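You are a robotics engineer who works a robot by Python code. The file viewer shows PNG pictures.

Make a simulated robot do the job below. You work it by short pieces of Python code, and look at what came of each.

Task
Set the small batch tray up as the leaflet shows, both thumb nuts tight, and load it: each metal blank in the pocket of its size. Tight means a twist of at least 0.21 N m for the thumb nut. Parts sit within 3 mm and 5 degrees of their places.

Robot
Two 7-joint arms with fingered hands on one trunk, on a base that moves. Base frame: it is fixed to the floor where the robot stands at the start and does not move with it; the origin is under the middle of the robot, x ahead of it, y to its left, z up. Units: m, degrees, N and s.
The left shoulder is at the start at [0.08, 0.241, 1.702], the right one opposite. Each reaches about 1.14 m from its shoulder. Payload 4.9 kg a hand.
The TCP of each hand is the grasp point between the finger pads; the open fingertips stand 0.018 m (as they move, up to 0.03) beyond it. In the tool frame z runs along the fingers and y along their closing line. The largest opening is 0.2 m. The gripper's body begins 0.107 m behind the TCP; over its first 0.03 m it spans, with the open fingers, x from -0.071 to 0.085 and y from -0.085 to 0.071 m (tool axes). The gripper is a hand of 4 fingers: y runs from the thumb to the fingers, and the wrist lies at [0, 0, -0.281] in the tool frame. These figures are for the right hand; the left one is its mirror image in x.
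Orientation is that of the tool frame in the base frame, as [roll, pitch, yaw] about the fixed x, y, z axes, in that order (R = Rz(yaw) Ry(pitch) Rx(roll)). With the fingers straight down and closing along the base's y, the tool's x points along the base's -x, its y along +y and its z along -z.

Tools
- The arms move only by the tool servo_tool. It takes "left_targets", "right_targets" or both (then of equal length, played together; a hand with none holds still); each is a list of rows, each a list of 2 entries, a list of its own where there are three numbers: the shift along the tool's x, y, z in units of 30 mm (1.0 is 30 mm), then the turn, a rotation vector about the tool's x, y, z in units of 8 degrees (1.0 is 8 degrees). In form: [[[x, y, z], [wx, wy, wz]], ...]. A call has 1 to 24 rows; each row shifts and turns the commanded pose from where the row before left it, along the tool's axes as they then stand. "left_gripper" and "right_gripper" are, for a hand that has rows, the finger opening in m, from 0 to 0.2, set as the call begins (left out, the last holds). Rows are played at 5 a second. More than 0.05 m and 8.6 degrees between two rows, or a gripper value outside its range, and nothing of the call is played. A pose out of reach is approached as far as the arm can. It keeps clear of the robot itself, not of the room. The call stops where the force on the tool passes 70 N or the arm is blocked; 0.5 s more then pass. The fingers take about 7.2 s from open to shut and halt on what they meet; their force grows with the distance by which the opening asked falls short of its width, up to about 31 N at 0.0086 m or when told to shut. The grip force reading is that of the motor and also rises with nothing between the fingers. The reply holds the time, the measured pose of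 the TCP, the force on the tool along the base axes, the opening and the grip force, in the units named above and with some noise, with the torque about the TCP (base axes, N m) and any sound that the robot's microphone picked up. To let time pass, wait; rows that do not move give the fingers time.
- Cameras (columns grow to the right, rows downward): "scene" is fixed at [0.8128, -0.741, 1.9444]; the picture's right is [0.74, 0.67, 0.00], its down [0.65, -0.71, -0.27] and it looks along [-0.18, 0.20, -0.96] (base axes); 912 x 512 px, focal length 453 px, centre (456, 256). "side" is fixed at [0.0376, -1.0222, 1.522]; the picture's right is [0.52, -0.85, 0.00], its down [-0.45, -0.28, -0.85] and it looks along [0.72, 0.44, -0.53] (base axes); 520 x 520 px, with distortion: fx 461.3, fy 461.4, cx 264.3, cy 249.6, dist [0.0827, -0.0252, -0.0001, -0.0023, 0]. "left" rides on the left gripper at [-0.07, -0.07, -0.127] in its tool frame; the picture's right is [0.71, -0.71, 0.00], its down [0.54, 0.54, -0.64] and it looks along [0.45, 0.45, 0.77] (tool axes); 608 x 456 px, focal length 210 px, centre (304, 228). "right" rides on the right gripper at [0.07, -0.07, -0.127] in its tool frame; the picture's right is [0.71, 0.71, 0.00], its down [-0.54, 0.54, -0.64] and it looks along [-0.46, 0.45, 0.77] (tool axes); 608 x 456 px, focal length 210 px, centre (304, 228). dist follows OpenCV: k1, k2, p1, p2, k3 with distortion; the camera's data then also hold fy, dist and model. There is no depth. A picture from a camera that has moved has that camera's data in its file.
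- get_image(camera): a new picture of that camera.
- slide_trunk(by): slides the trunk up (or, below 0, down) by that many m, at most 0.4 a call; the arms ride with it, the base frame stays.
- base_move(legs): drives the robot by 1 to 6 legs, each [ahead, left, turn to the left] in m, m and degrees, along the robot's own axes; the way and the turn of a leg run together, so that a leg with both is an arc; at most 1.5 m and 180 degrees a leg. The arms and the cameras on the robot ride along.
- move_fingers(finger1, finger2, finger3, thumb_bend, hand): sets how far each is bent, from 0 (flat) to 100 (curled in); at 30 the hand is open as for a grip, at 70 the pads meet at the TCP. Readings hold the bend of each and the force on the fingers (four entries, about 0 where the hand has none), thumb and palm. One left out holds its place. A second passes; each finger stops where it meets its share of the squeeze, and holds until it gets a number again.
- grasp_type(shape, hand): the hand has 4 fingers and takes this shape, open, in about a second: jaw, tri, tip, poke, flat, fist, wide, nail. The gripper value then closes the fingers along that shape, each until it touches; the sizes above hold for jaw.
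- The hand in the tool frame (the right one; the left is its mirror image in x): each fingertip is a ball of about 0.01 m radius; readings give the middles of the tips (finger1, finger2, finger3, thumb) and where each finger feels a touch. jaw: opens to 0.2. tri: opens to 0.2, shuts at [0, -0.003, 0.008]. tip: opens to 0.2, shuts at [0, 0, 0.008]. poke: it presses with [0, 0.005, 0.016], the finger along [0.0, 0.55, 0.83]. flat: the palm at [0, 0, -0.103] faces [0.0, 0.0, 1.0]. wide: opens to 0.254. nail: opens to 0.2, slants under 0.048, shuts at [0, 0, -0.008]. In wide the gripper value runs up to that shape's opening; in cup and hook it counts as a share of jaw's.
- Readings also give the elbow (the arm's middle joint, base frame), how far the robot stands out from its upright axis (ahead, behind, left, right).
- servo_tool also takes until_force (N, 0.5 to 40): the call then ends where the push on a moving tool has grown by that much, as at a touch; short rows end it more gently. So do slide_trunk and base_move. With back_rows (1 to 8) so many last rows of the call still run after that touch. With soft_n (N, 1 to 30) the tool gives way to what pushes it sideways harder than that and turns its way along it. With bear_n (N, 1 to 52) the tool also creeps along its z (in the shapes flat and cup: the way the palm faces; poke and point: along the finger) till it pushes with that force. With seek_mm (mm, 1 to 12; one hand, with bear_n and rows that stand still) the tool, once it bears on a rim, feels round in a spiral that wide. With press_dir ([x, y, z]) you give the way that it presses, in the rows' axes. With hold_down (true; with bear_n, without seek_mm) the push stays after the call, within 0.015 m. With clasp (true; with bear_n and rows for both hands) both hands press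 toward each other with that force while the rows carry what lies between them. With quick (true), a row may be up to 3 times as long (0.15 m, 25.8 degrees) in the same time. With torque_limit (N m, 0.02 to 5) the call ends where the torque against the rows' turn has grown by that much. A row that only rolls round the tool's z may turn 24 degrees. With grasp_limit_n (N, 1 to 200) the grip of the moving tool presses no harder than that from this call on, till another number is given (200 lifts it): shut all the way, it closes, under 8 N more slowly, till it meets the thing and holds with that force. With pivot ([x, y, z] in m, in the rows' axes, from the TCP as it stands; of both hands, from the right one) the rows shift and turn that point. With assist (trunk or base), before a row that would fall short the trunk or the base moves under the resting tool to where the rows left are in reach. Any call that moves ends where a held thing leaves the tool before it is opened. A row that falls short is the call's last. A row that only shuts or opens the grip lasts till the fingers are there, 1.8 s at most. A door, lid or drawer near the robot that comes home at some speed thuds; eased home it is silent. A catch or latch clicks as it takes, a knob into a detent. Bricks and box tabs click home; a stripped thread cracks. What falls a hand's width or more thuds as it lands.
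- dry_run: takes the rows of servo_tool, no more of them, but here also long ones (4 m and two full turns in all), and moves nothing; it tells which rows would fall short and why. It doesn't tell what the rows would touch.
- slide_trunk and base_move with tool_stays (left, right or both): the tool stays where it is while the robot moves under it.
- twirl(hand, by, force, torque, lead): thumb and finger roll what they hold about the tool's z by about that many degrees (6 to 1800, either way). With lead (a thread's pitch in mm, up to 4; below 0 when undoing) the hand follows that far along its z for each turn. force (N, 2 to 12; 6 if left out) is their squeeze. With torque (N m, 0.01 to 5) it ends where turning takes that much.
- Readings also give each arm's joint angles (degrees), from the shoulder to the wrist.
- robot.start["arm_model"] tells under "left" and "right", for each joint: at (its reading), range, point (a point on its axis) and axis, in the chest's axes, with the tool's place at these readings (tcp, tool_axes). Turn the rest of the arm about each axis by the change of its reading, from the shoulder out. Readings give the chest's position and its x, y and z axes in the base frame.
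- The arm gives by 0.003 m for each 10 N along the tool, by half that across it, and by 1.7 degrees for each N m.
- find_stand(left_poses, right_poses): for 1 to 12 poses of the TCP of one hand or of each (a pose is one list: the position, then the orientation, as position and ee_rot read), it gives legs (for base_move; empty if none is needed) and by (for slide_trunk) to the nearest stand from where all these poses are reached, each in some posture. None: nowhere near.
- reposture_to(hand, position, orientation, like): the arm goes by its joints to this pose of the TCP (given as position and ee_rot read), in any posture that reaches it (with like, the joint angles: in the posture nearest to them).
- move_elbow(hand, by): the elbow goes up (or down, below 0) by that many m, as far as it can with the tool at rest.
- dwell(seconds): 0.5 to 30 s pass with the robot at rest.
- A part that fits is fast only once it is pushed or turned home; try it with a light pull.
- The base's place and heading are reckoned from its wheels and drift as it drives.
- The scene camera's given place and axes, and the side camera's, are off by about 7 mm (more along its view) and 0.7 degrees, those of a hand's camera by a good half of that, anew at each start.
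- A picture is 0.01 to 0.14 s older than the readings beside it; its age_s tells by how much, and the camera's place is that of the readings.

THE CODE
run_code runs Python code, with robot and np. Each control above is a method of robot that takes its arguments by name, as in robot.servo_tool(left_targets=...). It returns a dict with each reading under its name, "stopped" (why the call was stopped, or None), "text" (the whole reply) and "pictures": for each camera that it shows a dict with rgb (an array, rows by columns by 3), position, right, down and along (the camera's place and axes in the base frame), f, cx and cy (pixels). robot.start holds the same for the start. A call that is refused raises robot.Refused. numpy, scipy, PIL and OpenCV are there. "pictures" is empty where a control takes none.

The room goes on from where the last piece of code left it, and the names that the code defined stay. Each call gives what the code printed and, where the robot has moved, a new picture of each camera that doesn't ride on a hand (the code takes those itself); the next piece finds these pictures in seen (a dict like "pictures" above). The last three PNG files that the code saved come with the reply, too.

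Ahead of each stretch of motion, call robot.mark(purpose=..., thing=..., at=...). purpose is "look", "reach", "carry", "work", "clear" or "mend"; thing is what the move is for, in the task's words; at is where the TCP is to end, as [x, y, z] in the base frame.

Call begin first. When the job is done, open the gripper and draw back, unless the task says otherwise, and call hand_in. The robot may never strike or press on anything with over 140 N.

Request:
begin()

```text
The code runs in /workdir/runs/start0.
time_s: 0.0
left_position: [0.5863, -0.0404, 1.1436]
left_ee_rot: [179.9, -0.1, -180.0]
left_ft_force: [-1.3, -0.1, 0.3]
left_ft_torque: [0.01, 0.01, -0.03]
left_finger_gap: 0.1998
left_grasp_force: 0.2
left_shape: jaw
left_bend: [30.0, 30.0, 30.0, 30.0]
left_finger forces: [0.0, 0.0, 0.0, 0.1, 0.1, 0.1]
left_fingertips: [[-0.11, 0.0002, 0.008], [0.0001, 0.1102, 0.0077], [0.1096, 0.0007, 0.0082], [0.0002, -0.11, 0.0077]]
left_joint angles: [-30.9, 18.7, 2.5, 95.8, -0.8, -114.4, 118.2]
left_elbow: [0.2365, 0.1487, 1.2905]
right_position: [0.3597, -0.4661, 1.1216]
right_ee_rot: [179.8, 0.0, 180.0]
right_ft_force: [0.1, -0.3, -0.2]
right_ft_torque: [0.0, 0.03, 0.01]
right_finger_gap: 0.1998
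right_grasp_force: 0.0
right_shape: jaw
right_bend: [30.0, 30.0, 30.0, 30.0]
right_finger forces: [0.0, 0.1, 0.0, 0.0, 0.0, 0.0]
right_fingertips: [[0.1098, 0.0004, 0.0075], [-0.0003, 0.1092, 0.0078], [-0.1097, 0.0, 0.0078], [0.0, -0.11, 0.0079]]
right_joint angles: [-60.7, -49.9, 61.4, 126.3, 42.3, -94.8, -74.5]
right_elbow: [-0.0502, -0.544, 1.4008]
trunk travel left (down, up): [-0.72, 0.12]
robot x, y, heading: [0.0008, -0.0019, -0.2]
stands out: [0.707, 0.3, 0.344, 0.637]
chest position: [0.0041, -0.0043, 1.7025]
chest axes: [[1.0, 0.0, -0.0024], [0.0, 1.0, 0.0023], [0.0024, -0.0023, 1.0]]
at 0 s; pictures: scene, side
```

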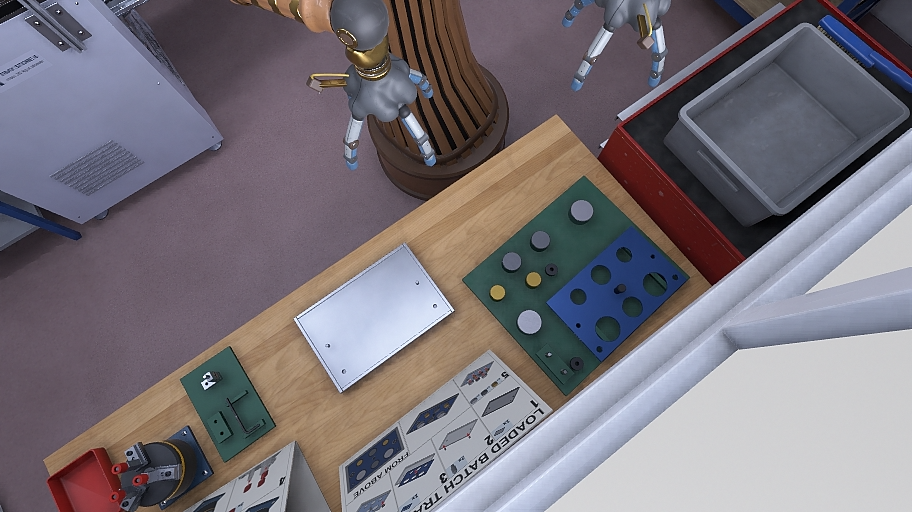

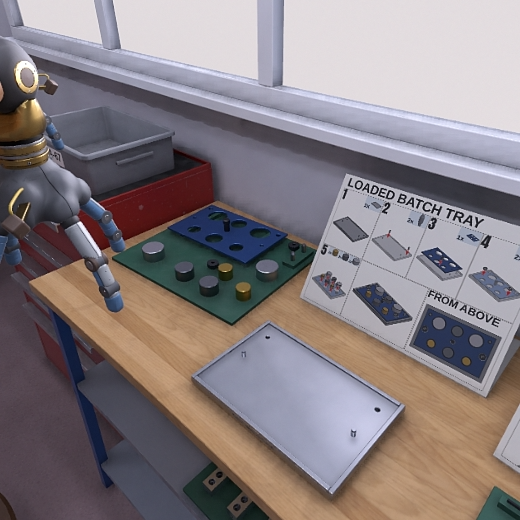

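```python
from PIL import Image
import cv2
print(robot.start.keys())
P={}
for c in ['scene','side','left','right']:
    r=robot.get_image(camera=c)
    P[c]=r['pictures'][c]
    print(c,{k:v for k,v in P[c].items() if k!='rgb'})
def save(im,name,box=None,s=1):
    if isinstance(im,dict): im=im['rgb']
    I=Image.fromarray(np.asarray(im).astype(np.uint8))
    if box: I=I.crop(box)
    if s!=1: I=I.resize((int(I.width*s),int(I.height*s)),Image.BICUBIC)
    I.save(name)
save(P['side'],'a.png',(290,160,520,410),5)
save(P['left'],'b.png',None,2)
save(P['right'],'c.png',None,2)
print(robot.start['arm_model'])
```

```text
dict_keys(['stopped', 'text', 'time_s', 'left_position', 'left_ee_rot', 'left_ft_force', 'left_ft_torque', 'left_finger_gap', 'left_grasp_force', 'left_shape', 'left_bend', 'left_finger forces', 'left_fingertips', 'left_joint angles', 'left_elbow', 'right_position', 'right_ee_rot', 'right_ft_force', 'right_ft_torque', 'right_finger_gap', 'right_grasp_force', 'right_shape', 'right_bend', 'right_finger forces', 'right_fingertips', 'right_joint angles', 'right_elbow', 'trunk travel left (down, up)', 'robot x, y, heading', 'stands out', 'chest position', 'chest axes', 'pictures', 'arm_model'])
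scene {'position': array([ 0.8128, -0.741 ,  1.9444]), 'right': array([0.7398, 0.6729, 0.    ]), 'down': array([ 0.6471, -0.7114, -0.2741]), 'along': array([-0.1845,  0.2028, -0.9617]), 'f': 452.9, 'cx': 456.0, 'cy': 256.0, 'age_s': 0.03}
side {'position': array([ 0.0376, -1.0222,  1.522 ]), 'right': array([ 0.5215, -0.8532,  0.    ]), 'down': array([-0.4545, -0.2778, -0.8463]), 'along': array([ 0.7221,  0.4413, -0.5327]), 'f': 461.3, 'cx': 264.3, 'cy': 249.6, 'fy': 461.4, 'dist': array([ 0.0827, -0.0252, -0.0001, -0.0023,  0.    ]), 'model': 'radial', 'age_s': 0.016}
left {'position': array([ 0.6561, -0.1101,  1.2705]), 'right': array([-0.707 , -0.7072, -0.0013]), 'down': array([-0.5419,  0.5407,  0.6433]), 'along': array([-0.4543,  0.4555, -0.7656]), 'f': 210.0, 'cx': 304.0, 'cy': 228.0, 'age_s': 0.045}
right {'position': array([ 0.2892, -0.534 ,  1.2485]), 'right': array([-0.7068,  0.7074,  0.0013]), 'down': array([0.5424, 0.5408, 0.6429]), 'along': array([ 0.4541,  0.455 , -0.766 ]), 'f': 210.0, 'cx': 304.0, 'cy': 228.0, 'age_s': 0.033}
{'left': {'at': [-30.95, 18.72, 2.49, 95.85, -0.85, -114.45, 118.23], 'range': [[-107.0, 107.0], [-66.0, 124.0], [-147.0, 147.0], [2.0, 147.0], [-164.0, 164.0], [-115.0, 115.0], [-172.0, 172.0]], 'point': [[0.0757, 0.2451, 0.1101], [0.0759, 0.2448, -0.0002], [0.1132, 0.2224, -0.1271], [0.2345, 0.1515, -0.4099], [0.3552, 0.086, -0.3922], [0.5799, -0.0345, -0.2748], [0.5802, -0.0348, -0.3448]], 'axis': [[-0.0024, 0.0023, 1.0], [-0.5143, -0.8576, 0.0007], [-0.2775, 0.1672, 0.946], [-0.4786, -0.8779, 0.0148], [-0.8004, 0.4293, -0.4184], [-0.4732, -0.881, 0.0014], [-0.0037, 0.0036, 1.0]], 'slides': [False, False, False, False, False, False, False], 'tcp': [0.581, -0.0355, -0.5555], 'tool_axes': [[-1.0, 0.0001, -0.0037], [0.0002, 1.0, -0.0036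], [0.0037, -0.0036, -1.0]]}, 'right': {'at': [-60.74, -49.95, 61.36, 126.27, 42.31, -94.81, -74.49], 'range': [[-107.0, 107.0], [-66.0, 124.0], [-147.0, 147.0], [2.0, 147.0], [-164.0, 164.0], [-115.0, 115.0], [-172.0, 172.0]], 'point': [[0.0757, -0.2368, 0.1112], [0.0759, -0.2371, 0.0009], [0.026, -0.3269, -0.0854], [-0.0527, -0.543, -0.3017], [0.0841, -0.5341, -0.3207], [0.3536, -0.4593, -0.2964], [0.3539, -0.4596, -0.3664]], 'axis': [[0.0024, -0.0023, -1.0], [0.8724, -0.4888, 0.0032], [-0.3726, -0.6692, -0.6429], [0.1406, -0.7255, 0.6738], [0.96, 0.2664, 0.0865], [0.267, -0.9637, 0.0043], [0.0037, -0.0034, -1.0]], 'slides': [False, False, False, False, False, False, False], 'tcp': [0.3546, -0.4603, -0.5771], 'tool_axes': [[-1.0, 0.0004, -0.0037], [0.0004, 1.0, -0.0034], [0.0037, -0.0034, -1.0]]}}
at 0 s; pictures: a.png, b.png, c.png
```

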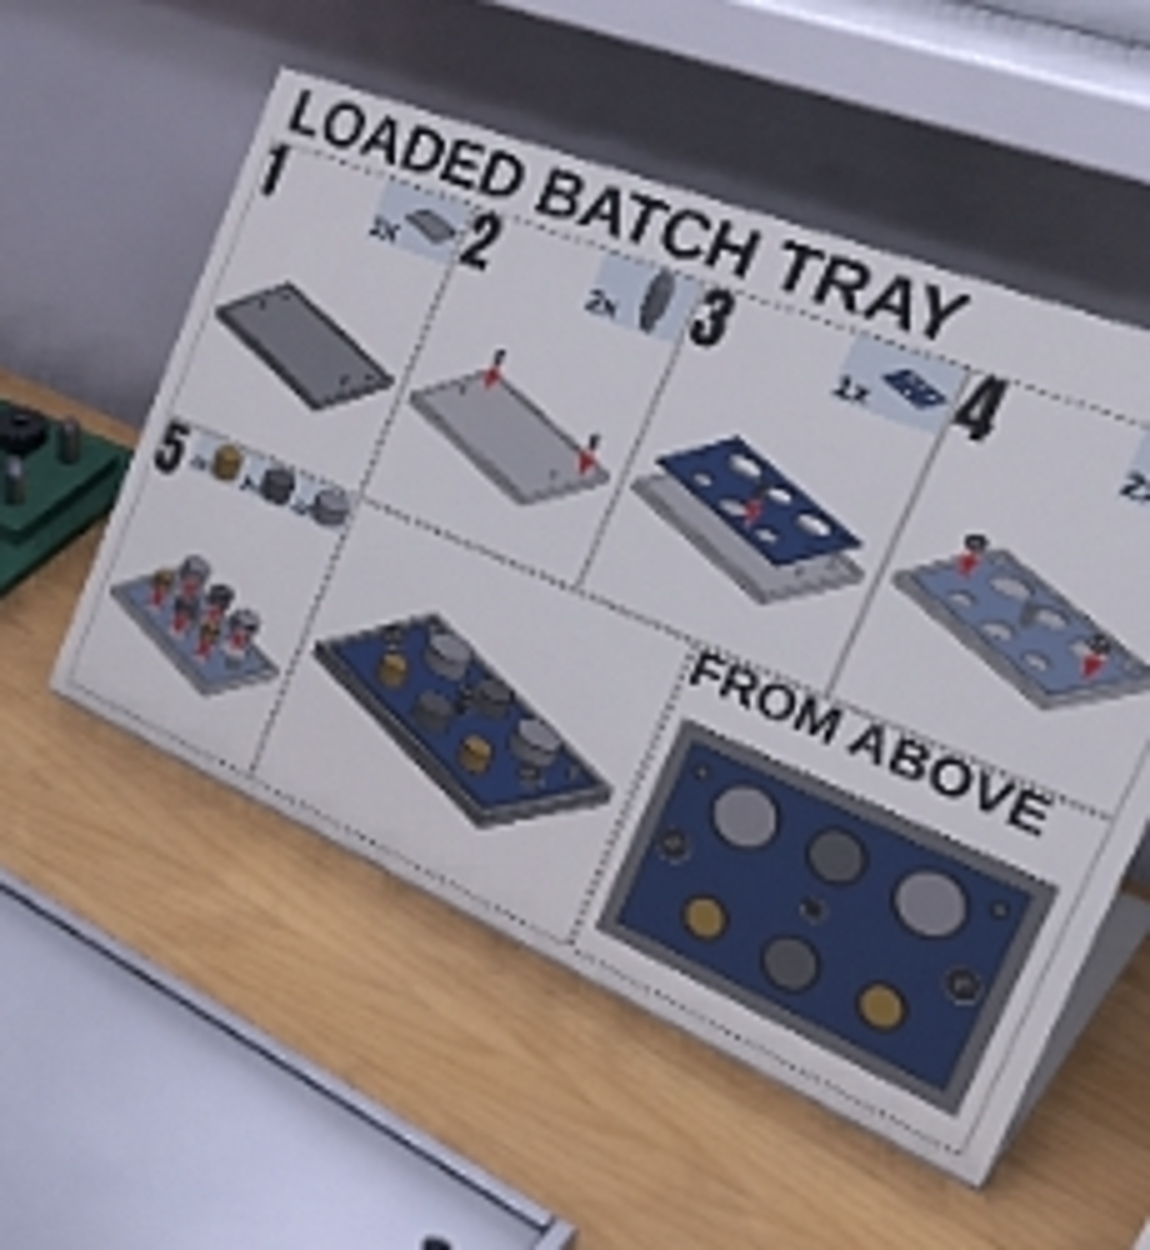

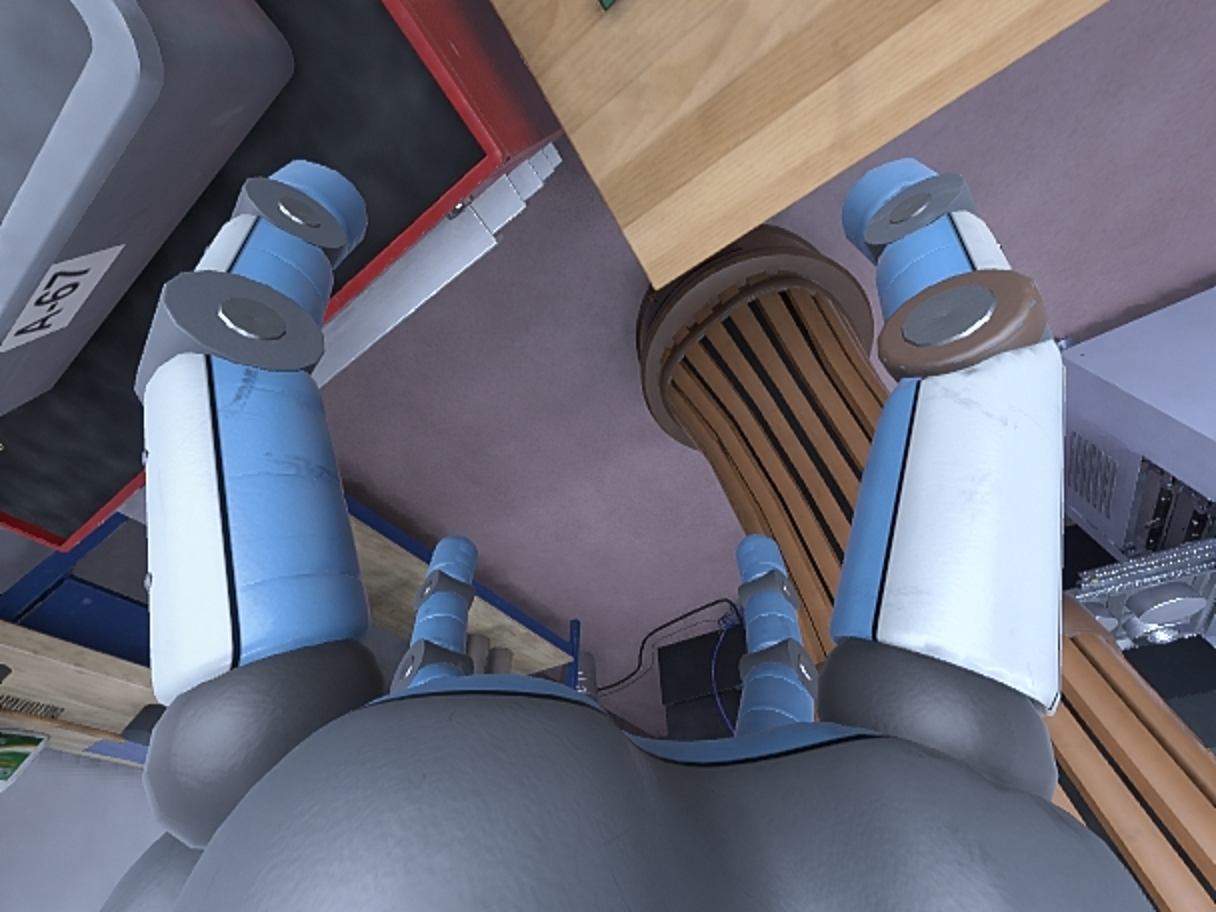

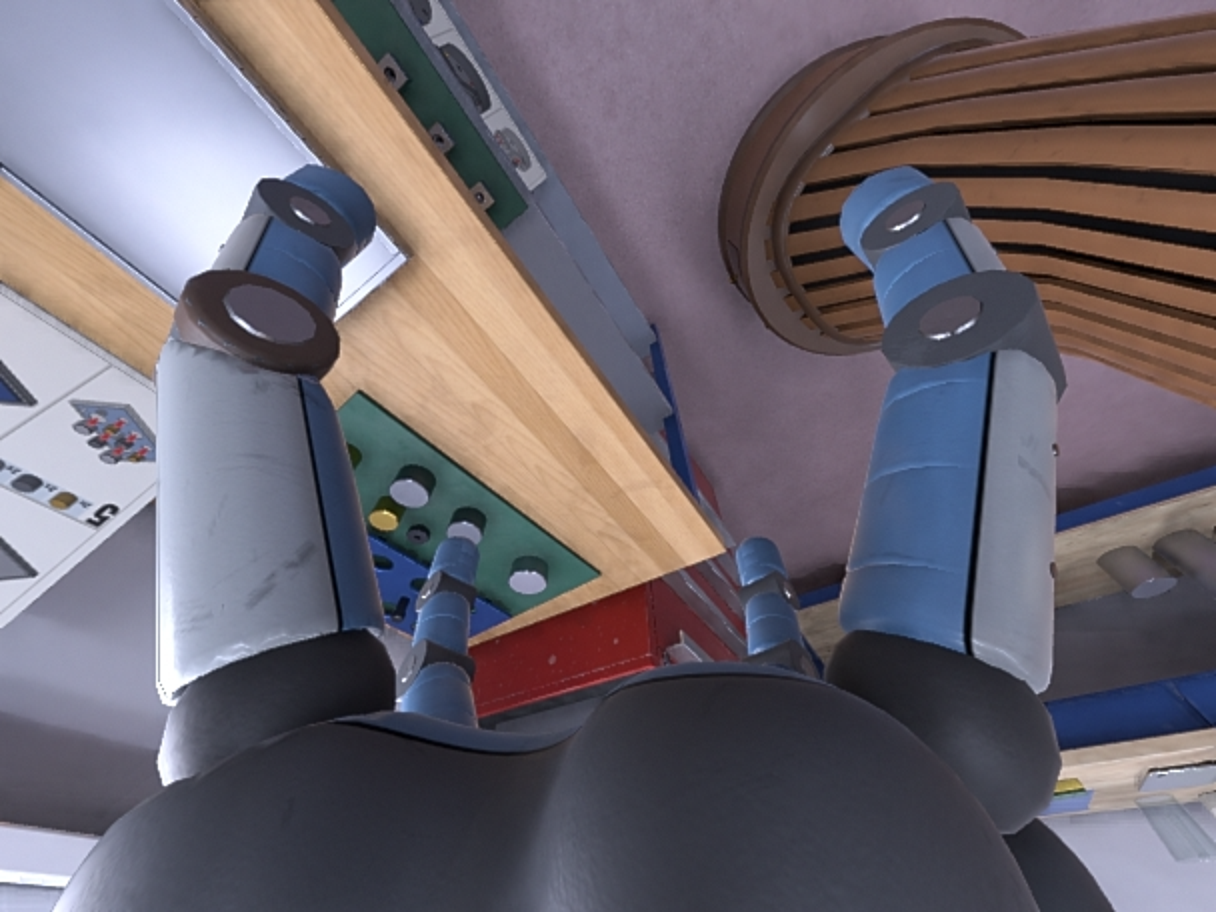

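```python
def grab(c,n=1):
    ims=[]
    for i in range(n):
        p=robot.get_image(camera=c)['pictures'][c]
        ims.append(p['rgb'].astype(float))
    p=dict(p); p['rgb']=np.clip(np.mean(ims,0)+.5,0,255).astype(np.uint8)
    return p
S0=grab('scene',8); D0=grab('side',8); R0=grab('right',4); L0=grab('left',4)
save(S0,'a.png',(450,165,700,405),5)
save(D0,'b.png',(100,190,330,330),6)
save(S0,'c.png',(280,230,560,512),4.5)
```

```text
at 0 s; pictures: a.png, b.png, c.png
```

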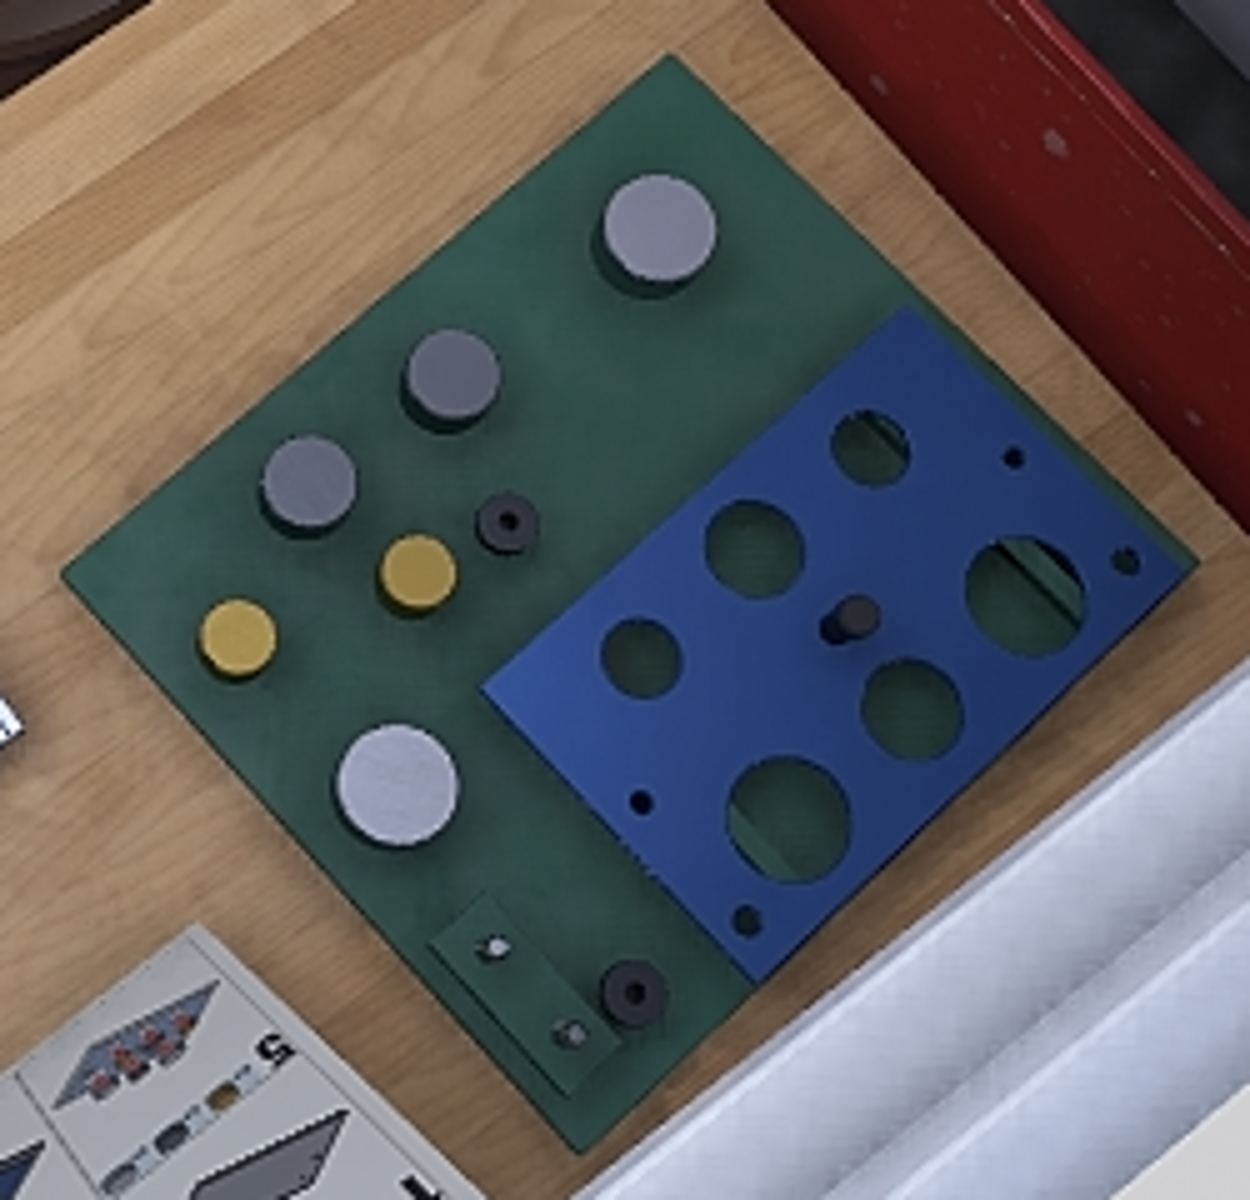

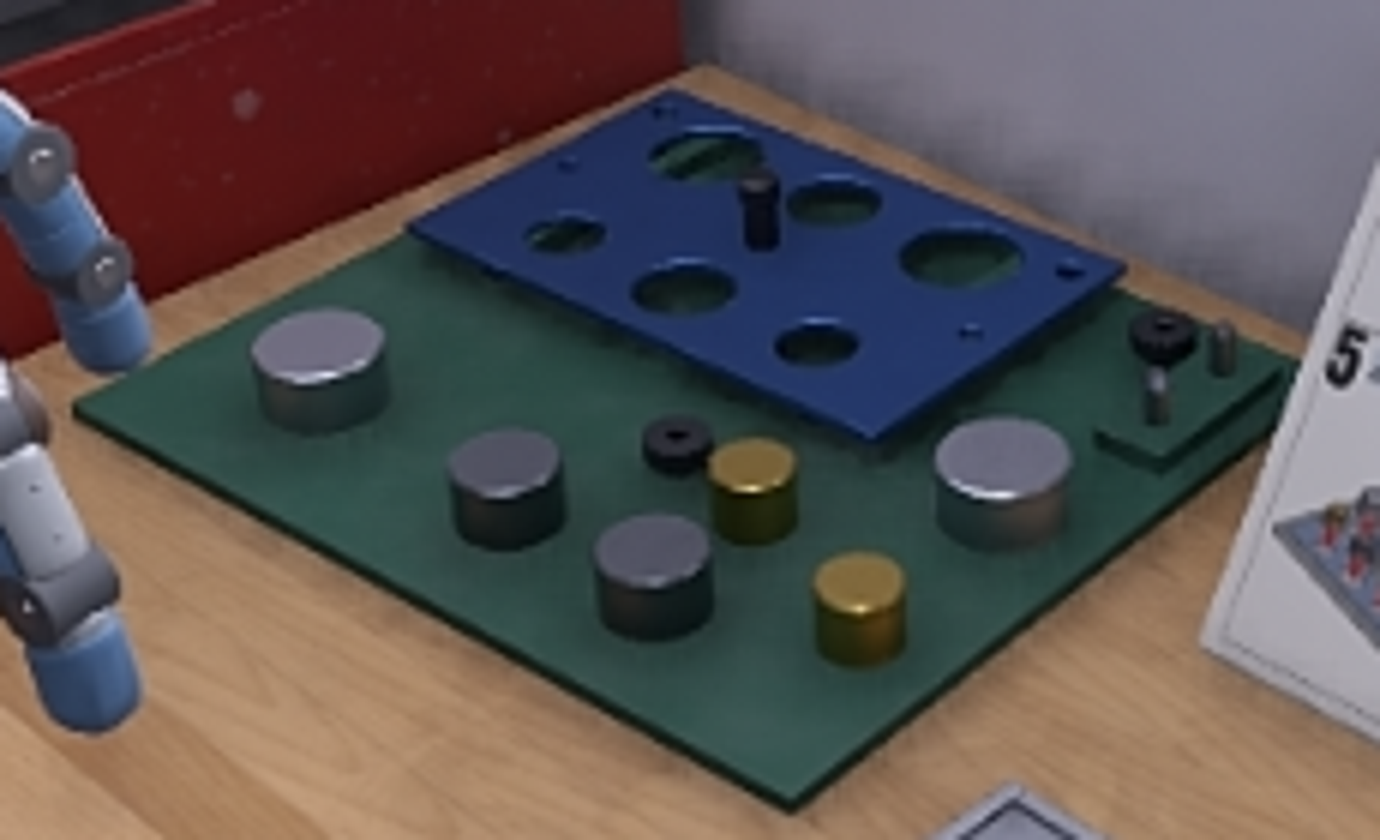

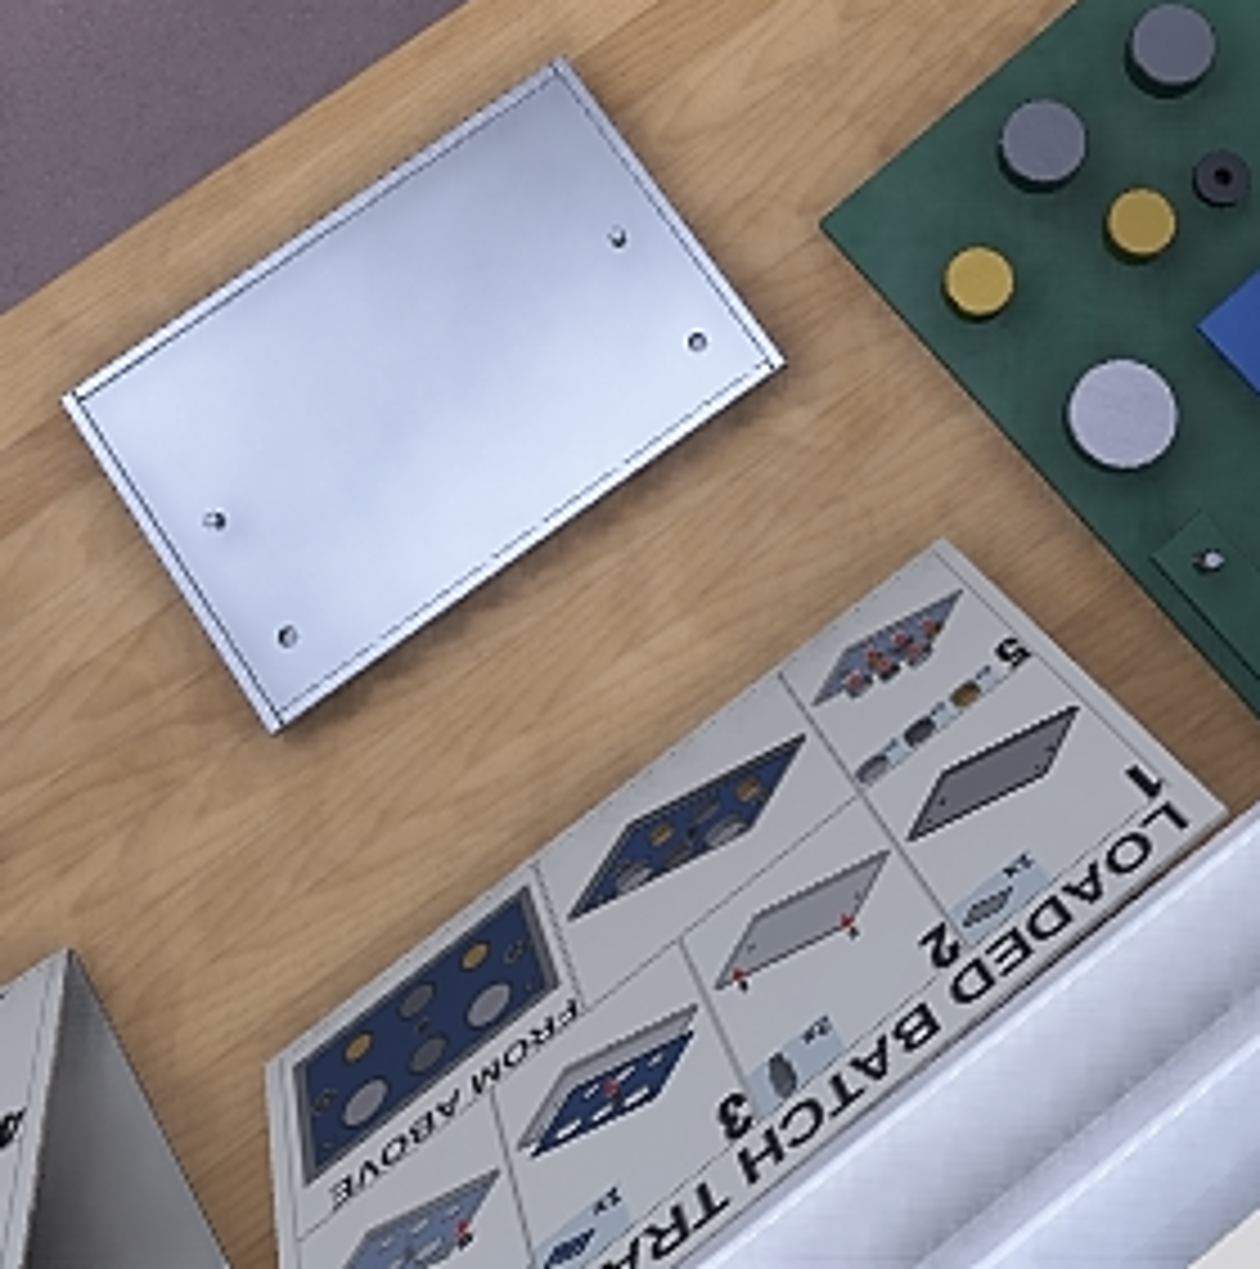

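```python
save(D0,'a.png',(185,315,415,505),6)
save(D0,'b.png',(270,230,325,280),20)
save(S0,'c.png',(525,335,595,400),16)
```

```text
at 0 s; pictures: a.png, b.png, c.png
```

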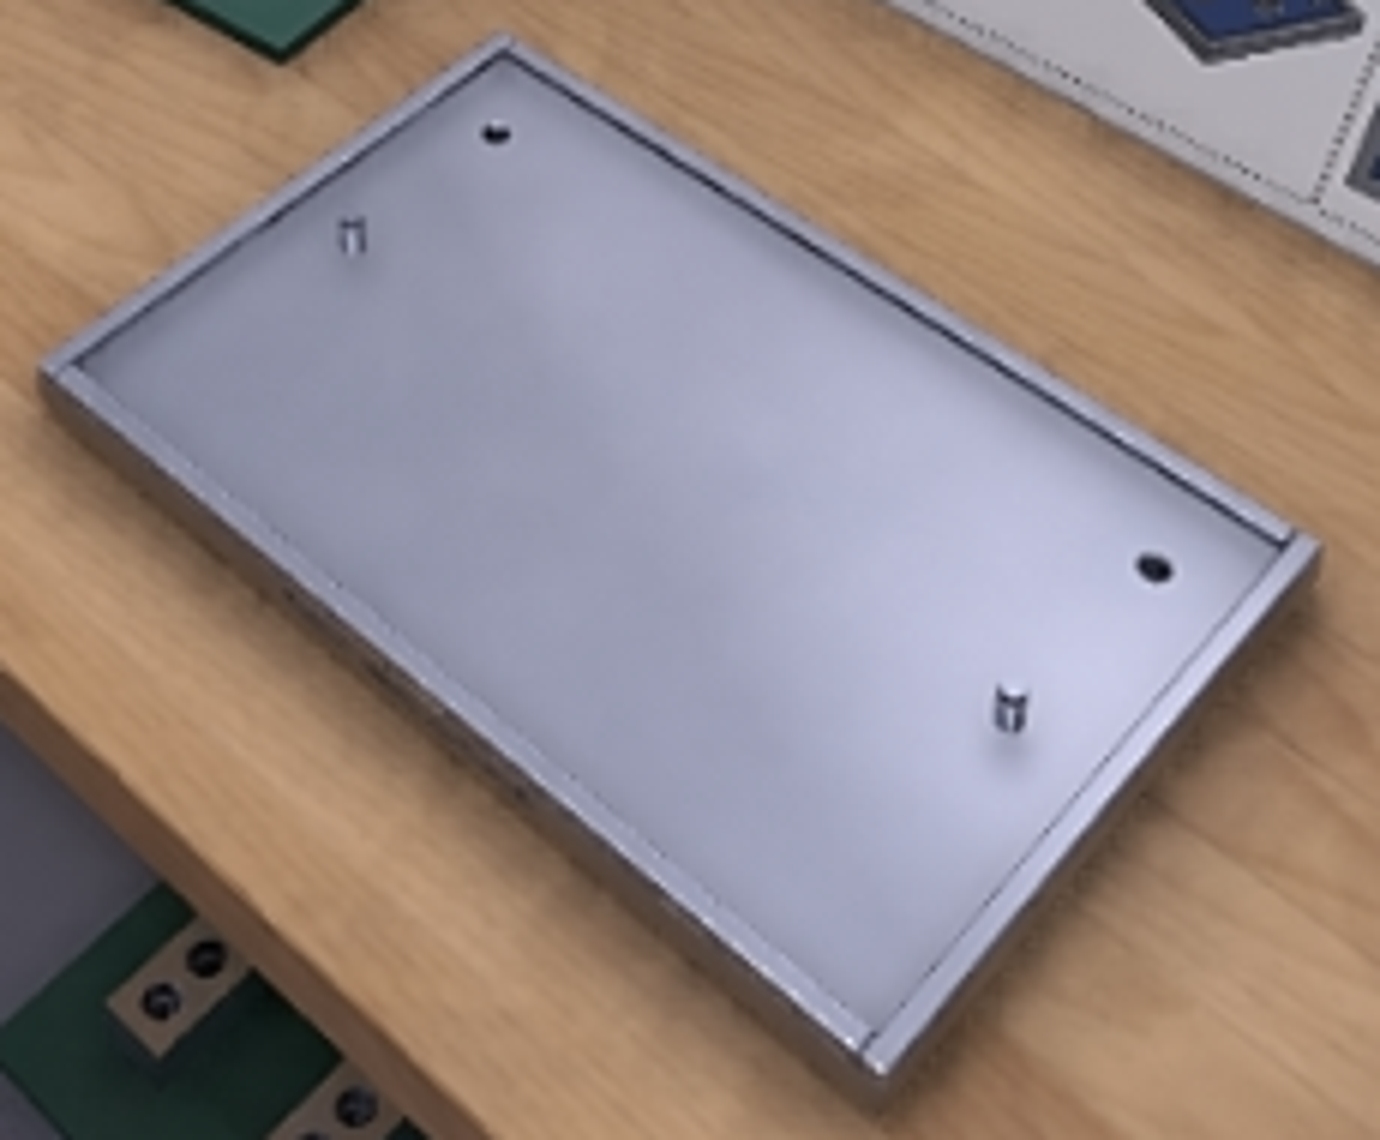

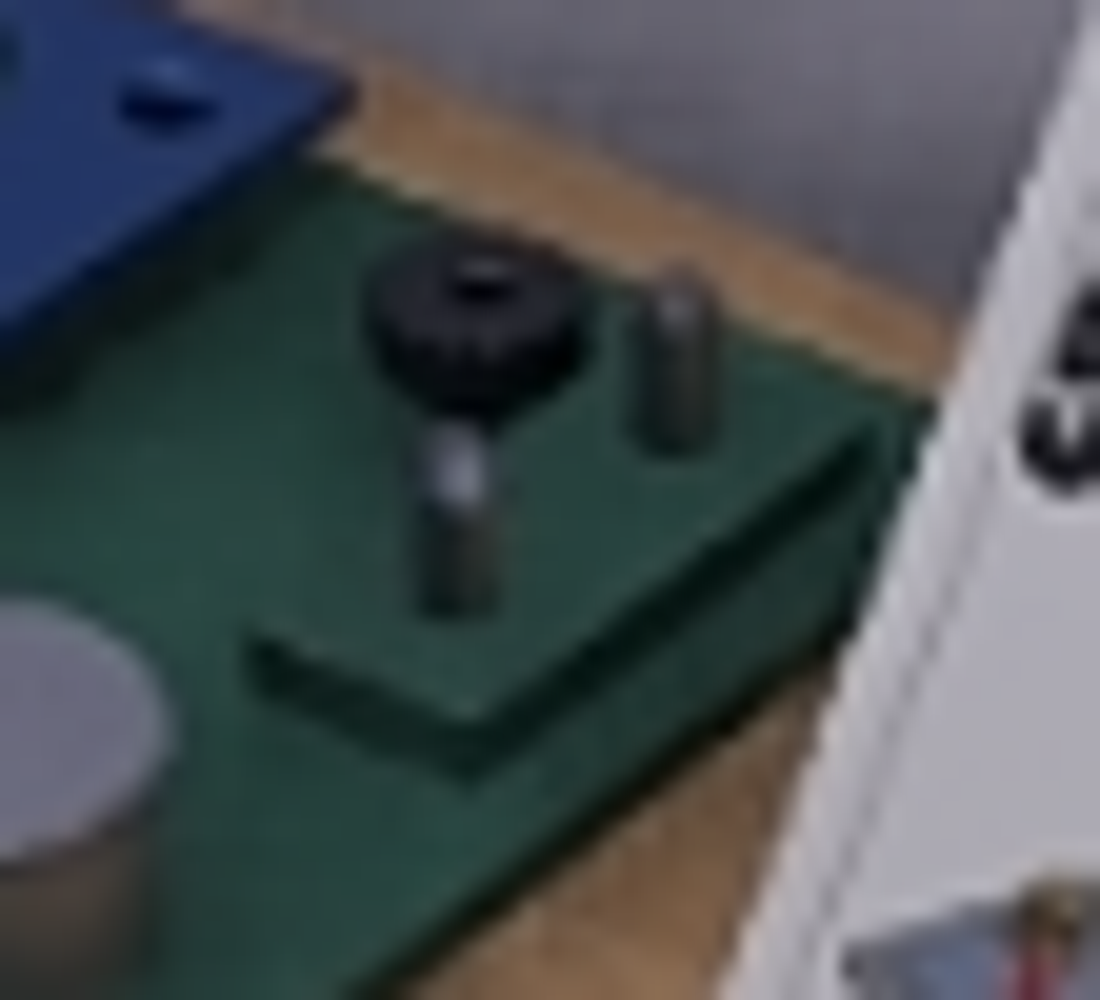

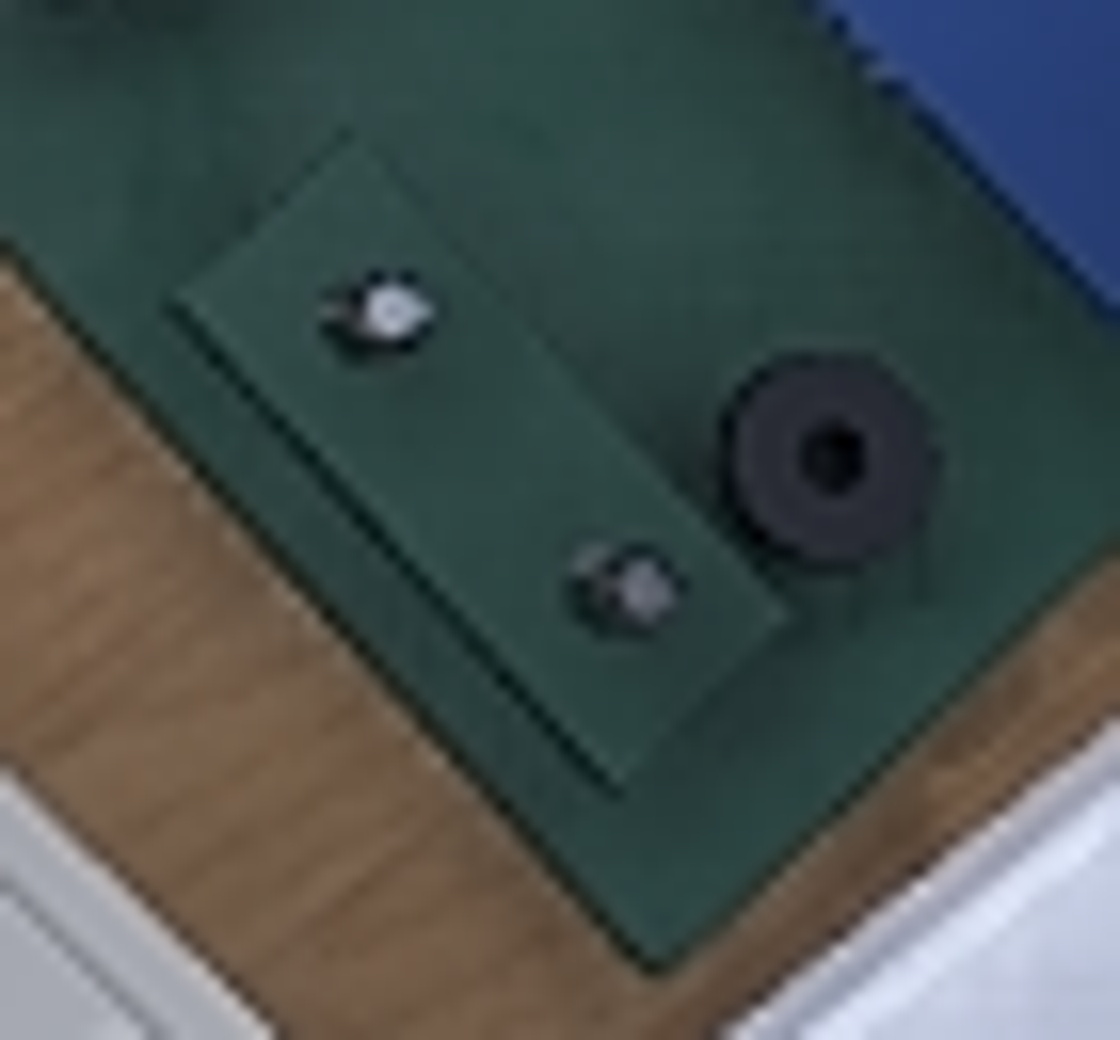

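```python
from scipy.spatial.transform import Rotation as Rot
from scipy.optimize import least_squares
np.set_printoptions(precision=4,suppress=True,linewidth=160)
def camR(p):
    M=np.array([p['right'],p['down'],p['along']],float).T
    U,s,Vt=np.linalg.svd(M); return U@Vt
def proj(p,X):
    X=np.atleast_2d(X)
    q=(X-p['position'])@camR(p)
    x=q[:,0]/q[:,2]; y=q[:,1]/q[:,2]
    if 'dist' in p:
        k1,k2,p1,p2,k3=p['dist']; r2=x*x+y*y; g=1+k1*r2+k2*r2**2+k3*r2**3
        x,y=x*g+2*p1*x*y+p2*(r2+2*x*x), y*g+p1*(r2+2*y*y)+2*p2*x*y
    return np.squeeze(np.c_[p['f']*x+p['cx'],p.get('fy',p['f'])*y+p['cy']])
def ray(p,uv):
    x=(uv[0]-p['cx'])/p['f']; y=(uv[1]-p['cy'])/p.get('fy',p['f'])
    if 'dist' in p:
        x,y=cv2.undistortPoints(np.array([[[x,y]]],float),np.eye(3),np.array(p['dist'],float))[0,0]
    d=camR(p)@np.array([x,y,1.]); return d/np.linalg.norm(d)
def onz(p,uv,z):
    d=ray(p,uv); return p['position']+d*(z-p['position'][2])/d[2]
def tri(obs):
    A=np.zeros((3,3));b=np.zeros(3)
    for p,uv in obs:
        d=ray(p,uv);M=np.eye(3)-np.outer(d,d);A+=M;b+=M@p['position']
    X=np.linalg.solve(A,b)
    return X,[np.linalg.norm(np.cross(X-p['position'],ray(p,uv))) for p,uv in obs]
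def Z(x0,y0,s): return lambda X,Y:np.array([x0+X/s,y0+Y/s])
sa=Z(450,165,5); db=Z(100,190,6); sc=Z(280,230,4.5); da=Z(185,315,6); db2=Z(270,230,20); sc2=Z(525,335,16)
pts={
'L1':(sa(660,227),db(319,345)),
'M1':(sa(454,374),db(505,463)),
'M2':(sa(310,481),db(653,549)),
'S1':(sa(419,571),db(753,464)),
'S2':(sa(238,637),db(860,581)),
'L2':(sa(398,785),db(1003,458)),
'n1':(sa(508,522),db(677,436)),
'n2':(sc2(831,460),db2(478,285)),
'd1':(sc2(392,312),db2(453,440)),
'd2':(sc2(645,590),db2(678,285)),
'knob':(sa(857,616),db(759,182)),
'pc1':(sa(481,690),db(873,433)),
'pc2':(sa(907,305),db(406,227)),
'pc3':(sa(1188,562),db(673,88)),
'pc4':(sa(757,982),db(1127,266)),
'pS1':(sa(641,658),db(817,341)),
'pM1':(sa(755,549),db(684,286)),
'pS2':(sa(871,448),db(565,233)),
'pL1':(sa(789,820),db(962,256)),
'pM2':(sa(912,709),db(833,200)),
'pL2':(sa(1026,597),db(706,154)),
'ps1':(sa(641,802),db(971,331)),
'ps2':(sa(1014,458),db(567,163)),
'pd1':(sa(747,921),db(1070,268)),
'pd2':(sa(1126,561),db(665,110)),
'mat1':(sa(63,574),db(792,798)),
'mat2':(sa(670,52),db(75,405)),
'tc1':(sc(562,57),da(38,368)),
'tc2':(sc(787,363),da(505,32)),
'tc3':(sc(274,736),da(1324,545)),
'tc4':(sc(61,401),da(880,1075)),
'h1':(sc(697,342),da(496,132)),
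'h2':(sc(288,636),da(1154,568)),
'st1':(sc(619,235),da(351,218)),
'st2':(sc(213,521),da(1013,688)),
}
W={}
for k,(a,b) in pts.items():
    X,e=tri([(S0,a),(D0,b)]);W[k]=X;print(k,X,np.round(e[0]*2000,1))
```

```text
L1 [ 0.7673 -0.2228  0.8779] 18.2
M1 [ 0.7393 -0.3514  0.8765] 16.5
M2 [ 0.7219 -0.4411  0.8771] 16.0
S1 [ 0.7899 -0.4405  0.8777] 16.5
S2 [ 0.7461 -0.5232  0.8773] 15.4
L2 [ 0.848  -0.5262  0.8768] 15.8
n1 [ 0.8063 -0.3882  0.8642] 16.7
n2 [ 0.9912 -0.5246  0.8656] 16.2
d1 [ 0.9288 -0.5542  0.8842] 15.6
d2 [ 0.9799 -0.5601  0.8827] 16.2
knob [ 0.9564 -0.326   0.9003] 17.4
pc1 [ 0.8485 -0.4617  0.8665] 14.8
pc2 [ 0.8849 -0.1662  0.8643] 19.3
pc3 [ 1.0653 -0.1871  0.8682] 25.5
pc4 [ 1.0304 -0.483   0.865 ] 18.1
pS1 [ 0.8961 -0.3991  0.8678] 16.9
pM1 [ 0.904  -0.3192  0.868 ] 17.0
pS2 [ 0.9155 -0.2398  0.8674] 17.7
pL1 [ 0.9959 -0.4133  0.8667] 17.6
pM2 [ 1.0073 -0.3321  0.8684] 17.7
pL2 [ 1.0159 -0.2496  0.8671] 17.1
ps1 [ 0.9387 -0.4538  0.868 ] 17.2
ps2 [ 0.9707 -0.1969  0.8682] 17.7
pd1 [ 1.0092 -0.4646  0.8689] 17.4
pd2 [ 1.0414 -0.2039  0.8689] 18.8
mat1 [ 0.6589 -0.5506  0.8449] 15.2
mat2 [ 0.7095 -0.1266  0.8468] 20.6
tc1 [ 0.4881 -0.5781  0.8539] 13.6
tc2 [ 0.6976 -0.6222  0.8559] 15.8
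tc3 [ 0.6311 -0.9409  0.8543] 15.5
tc4 [ 0.422  -0.8967  0.8528] 11.3
h1 [ 0.6536 -0.6456  0.8535] 14.7
h2 [ 0.6    -0.9016  0.8511] 14.8
st1 [ 0.5841 -0.632   0.8643] 14.1
st2 [ 0.5315 -0.8851  0.8638] 13.5
at 0 s; pictures: none, as the robot has not moved
```

```python
for n,uv in [('benchFL',(556,115)),('benchFR',(44,461)),('benchBL',(709,286)),('leafBL',sc(942,538)),('leafBR',sc(265,1068))]:
    print(n,onz(S0,uv,0.842))
dl=Z(290,160,5)
print('leafBL',tri([(S0,sc(942,538)),(D0,dl(50,688))]))
print('leafTL',tri([(S0,sc(1228,812)),(D0,dl(281,68))]))
print('leafBR',tri([(S0,sc(265,1068)),(D0,dl(985,1187))]))
print('benchBL side',onz(D0,db(700,65),0.842), onz(D0,db(1290,335),0.842))
save(S0,'a.png',(290,0,690,200),3.5)
save(D0,'b.png',(0,20,220,330),4)
save(D0,'c.png',None,2.4)
```

```text
benchFL [ 0.5328 -0.0204  0.842 ]
benchFR [ 0.2396 -1.4835  0.842 ]
benchBL [ 1.1184 -0.143   0.842 ]
leafBL [ 0.8168 -0.627   0.842 ]
leafBR [ 0.7381 -1.0477  0.842 ]
leafBL (array([ 0.8197, -0.6344,  0.8415]), [np.float64(0.008059058593428472), np.float64(0.008059058593428509)])
leafTL (array([ 0.9688, -0.6641,  1.1087]), [np.float64(0.005871942740360221), np.float64(0.005871942740360052)])
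leafBR (array([ 0.7394, -1.0565,  0.8407]), [np.float64(0.008248626972978313), np.float64(0.008248626972978353)])
benchBL side [ 1.136  -0.1658  0.842 ] [ 1.0504 -0.5697  0.842 ]
at 0 s; pictures: a.png, b.png, c.png
```

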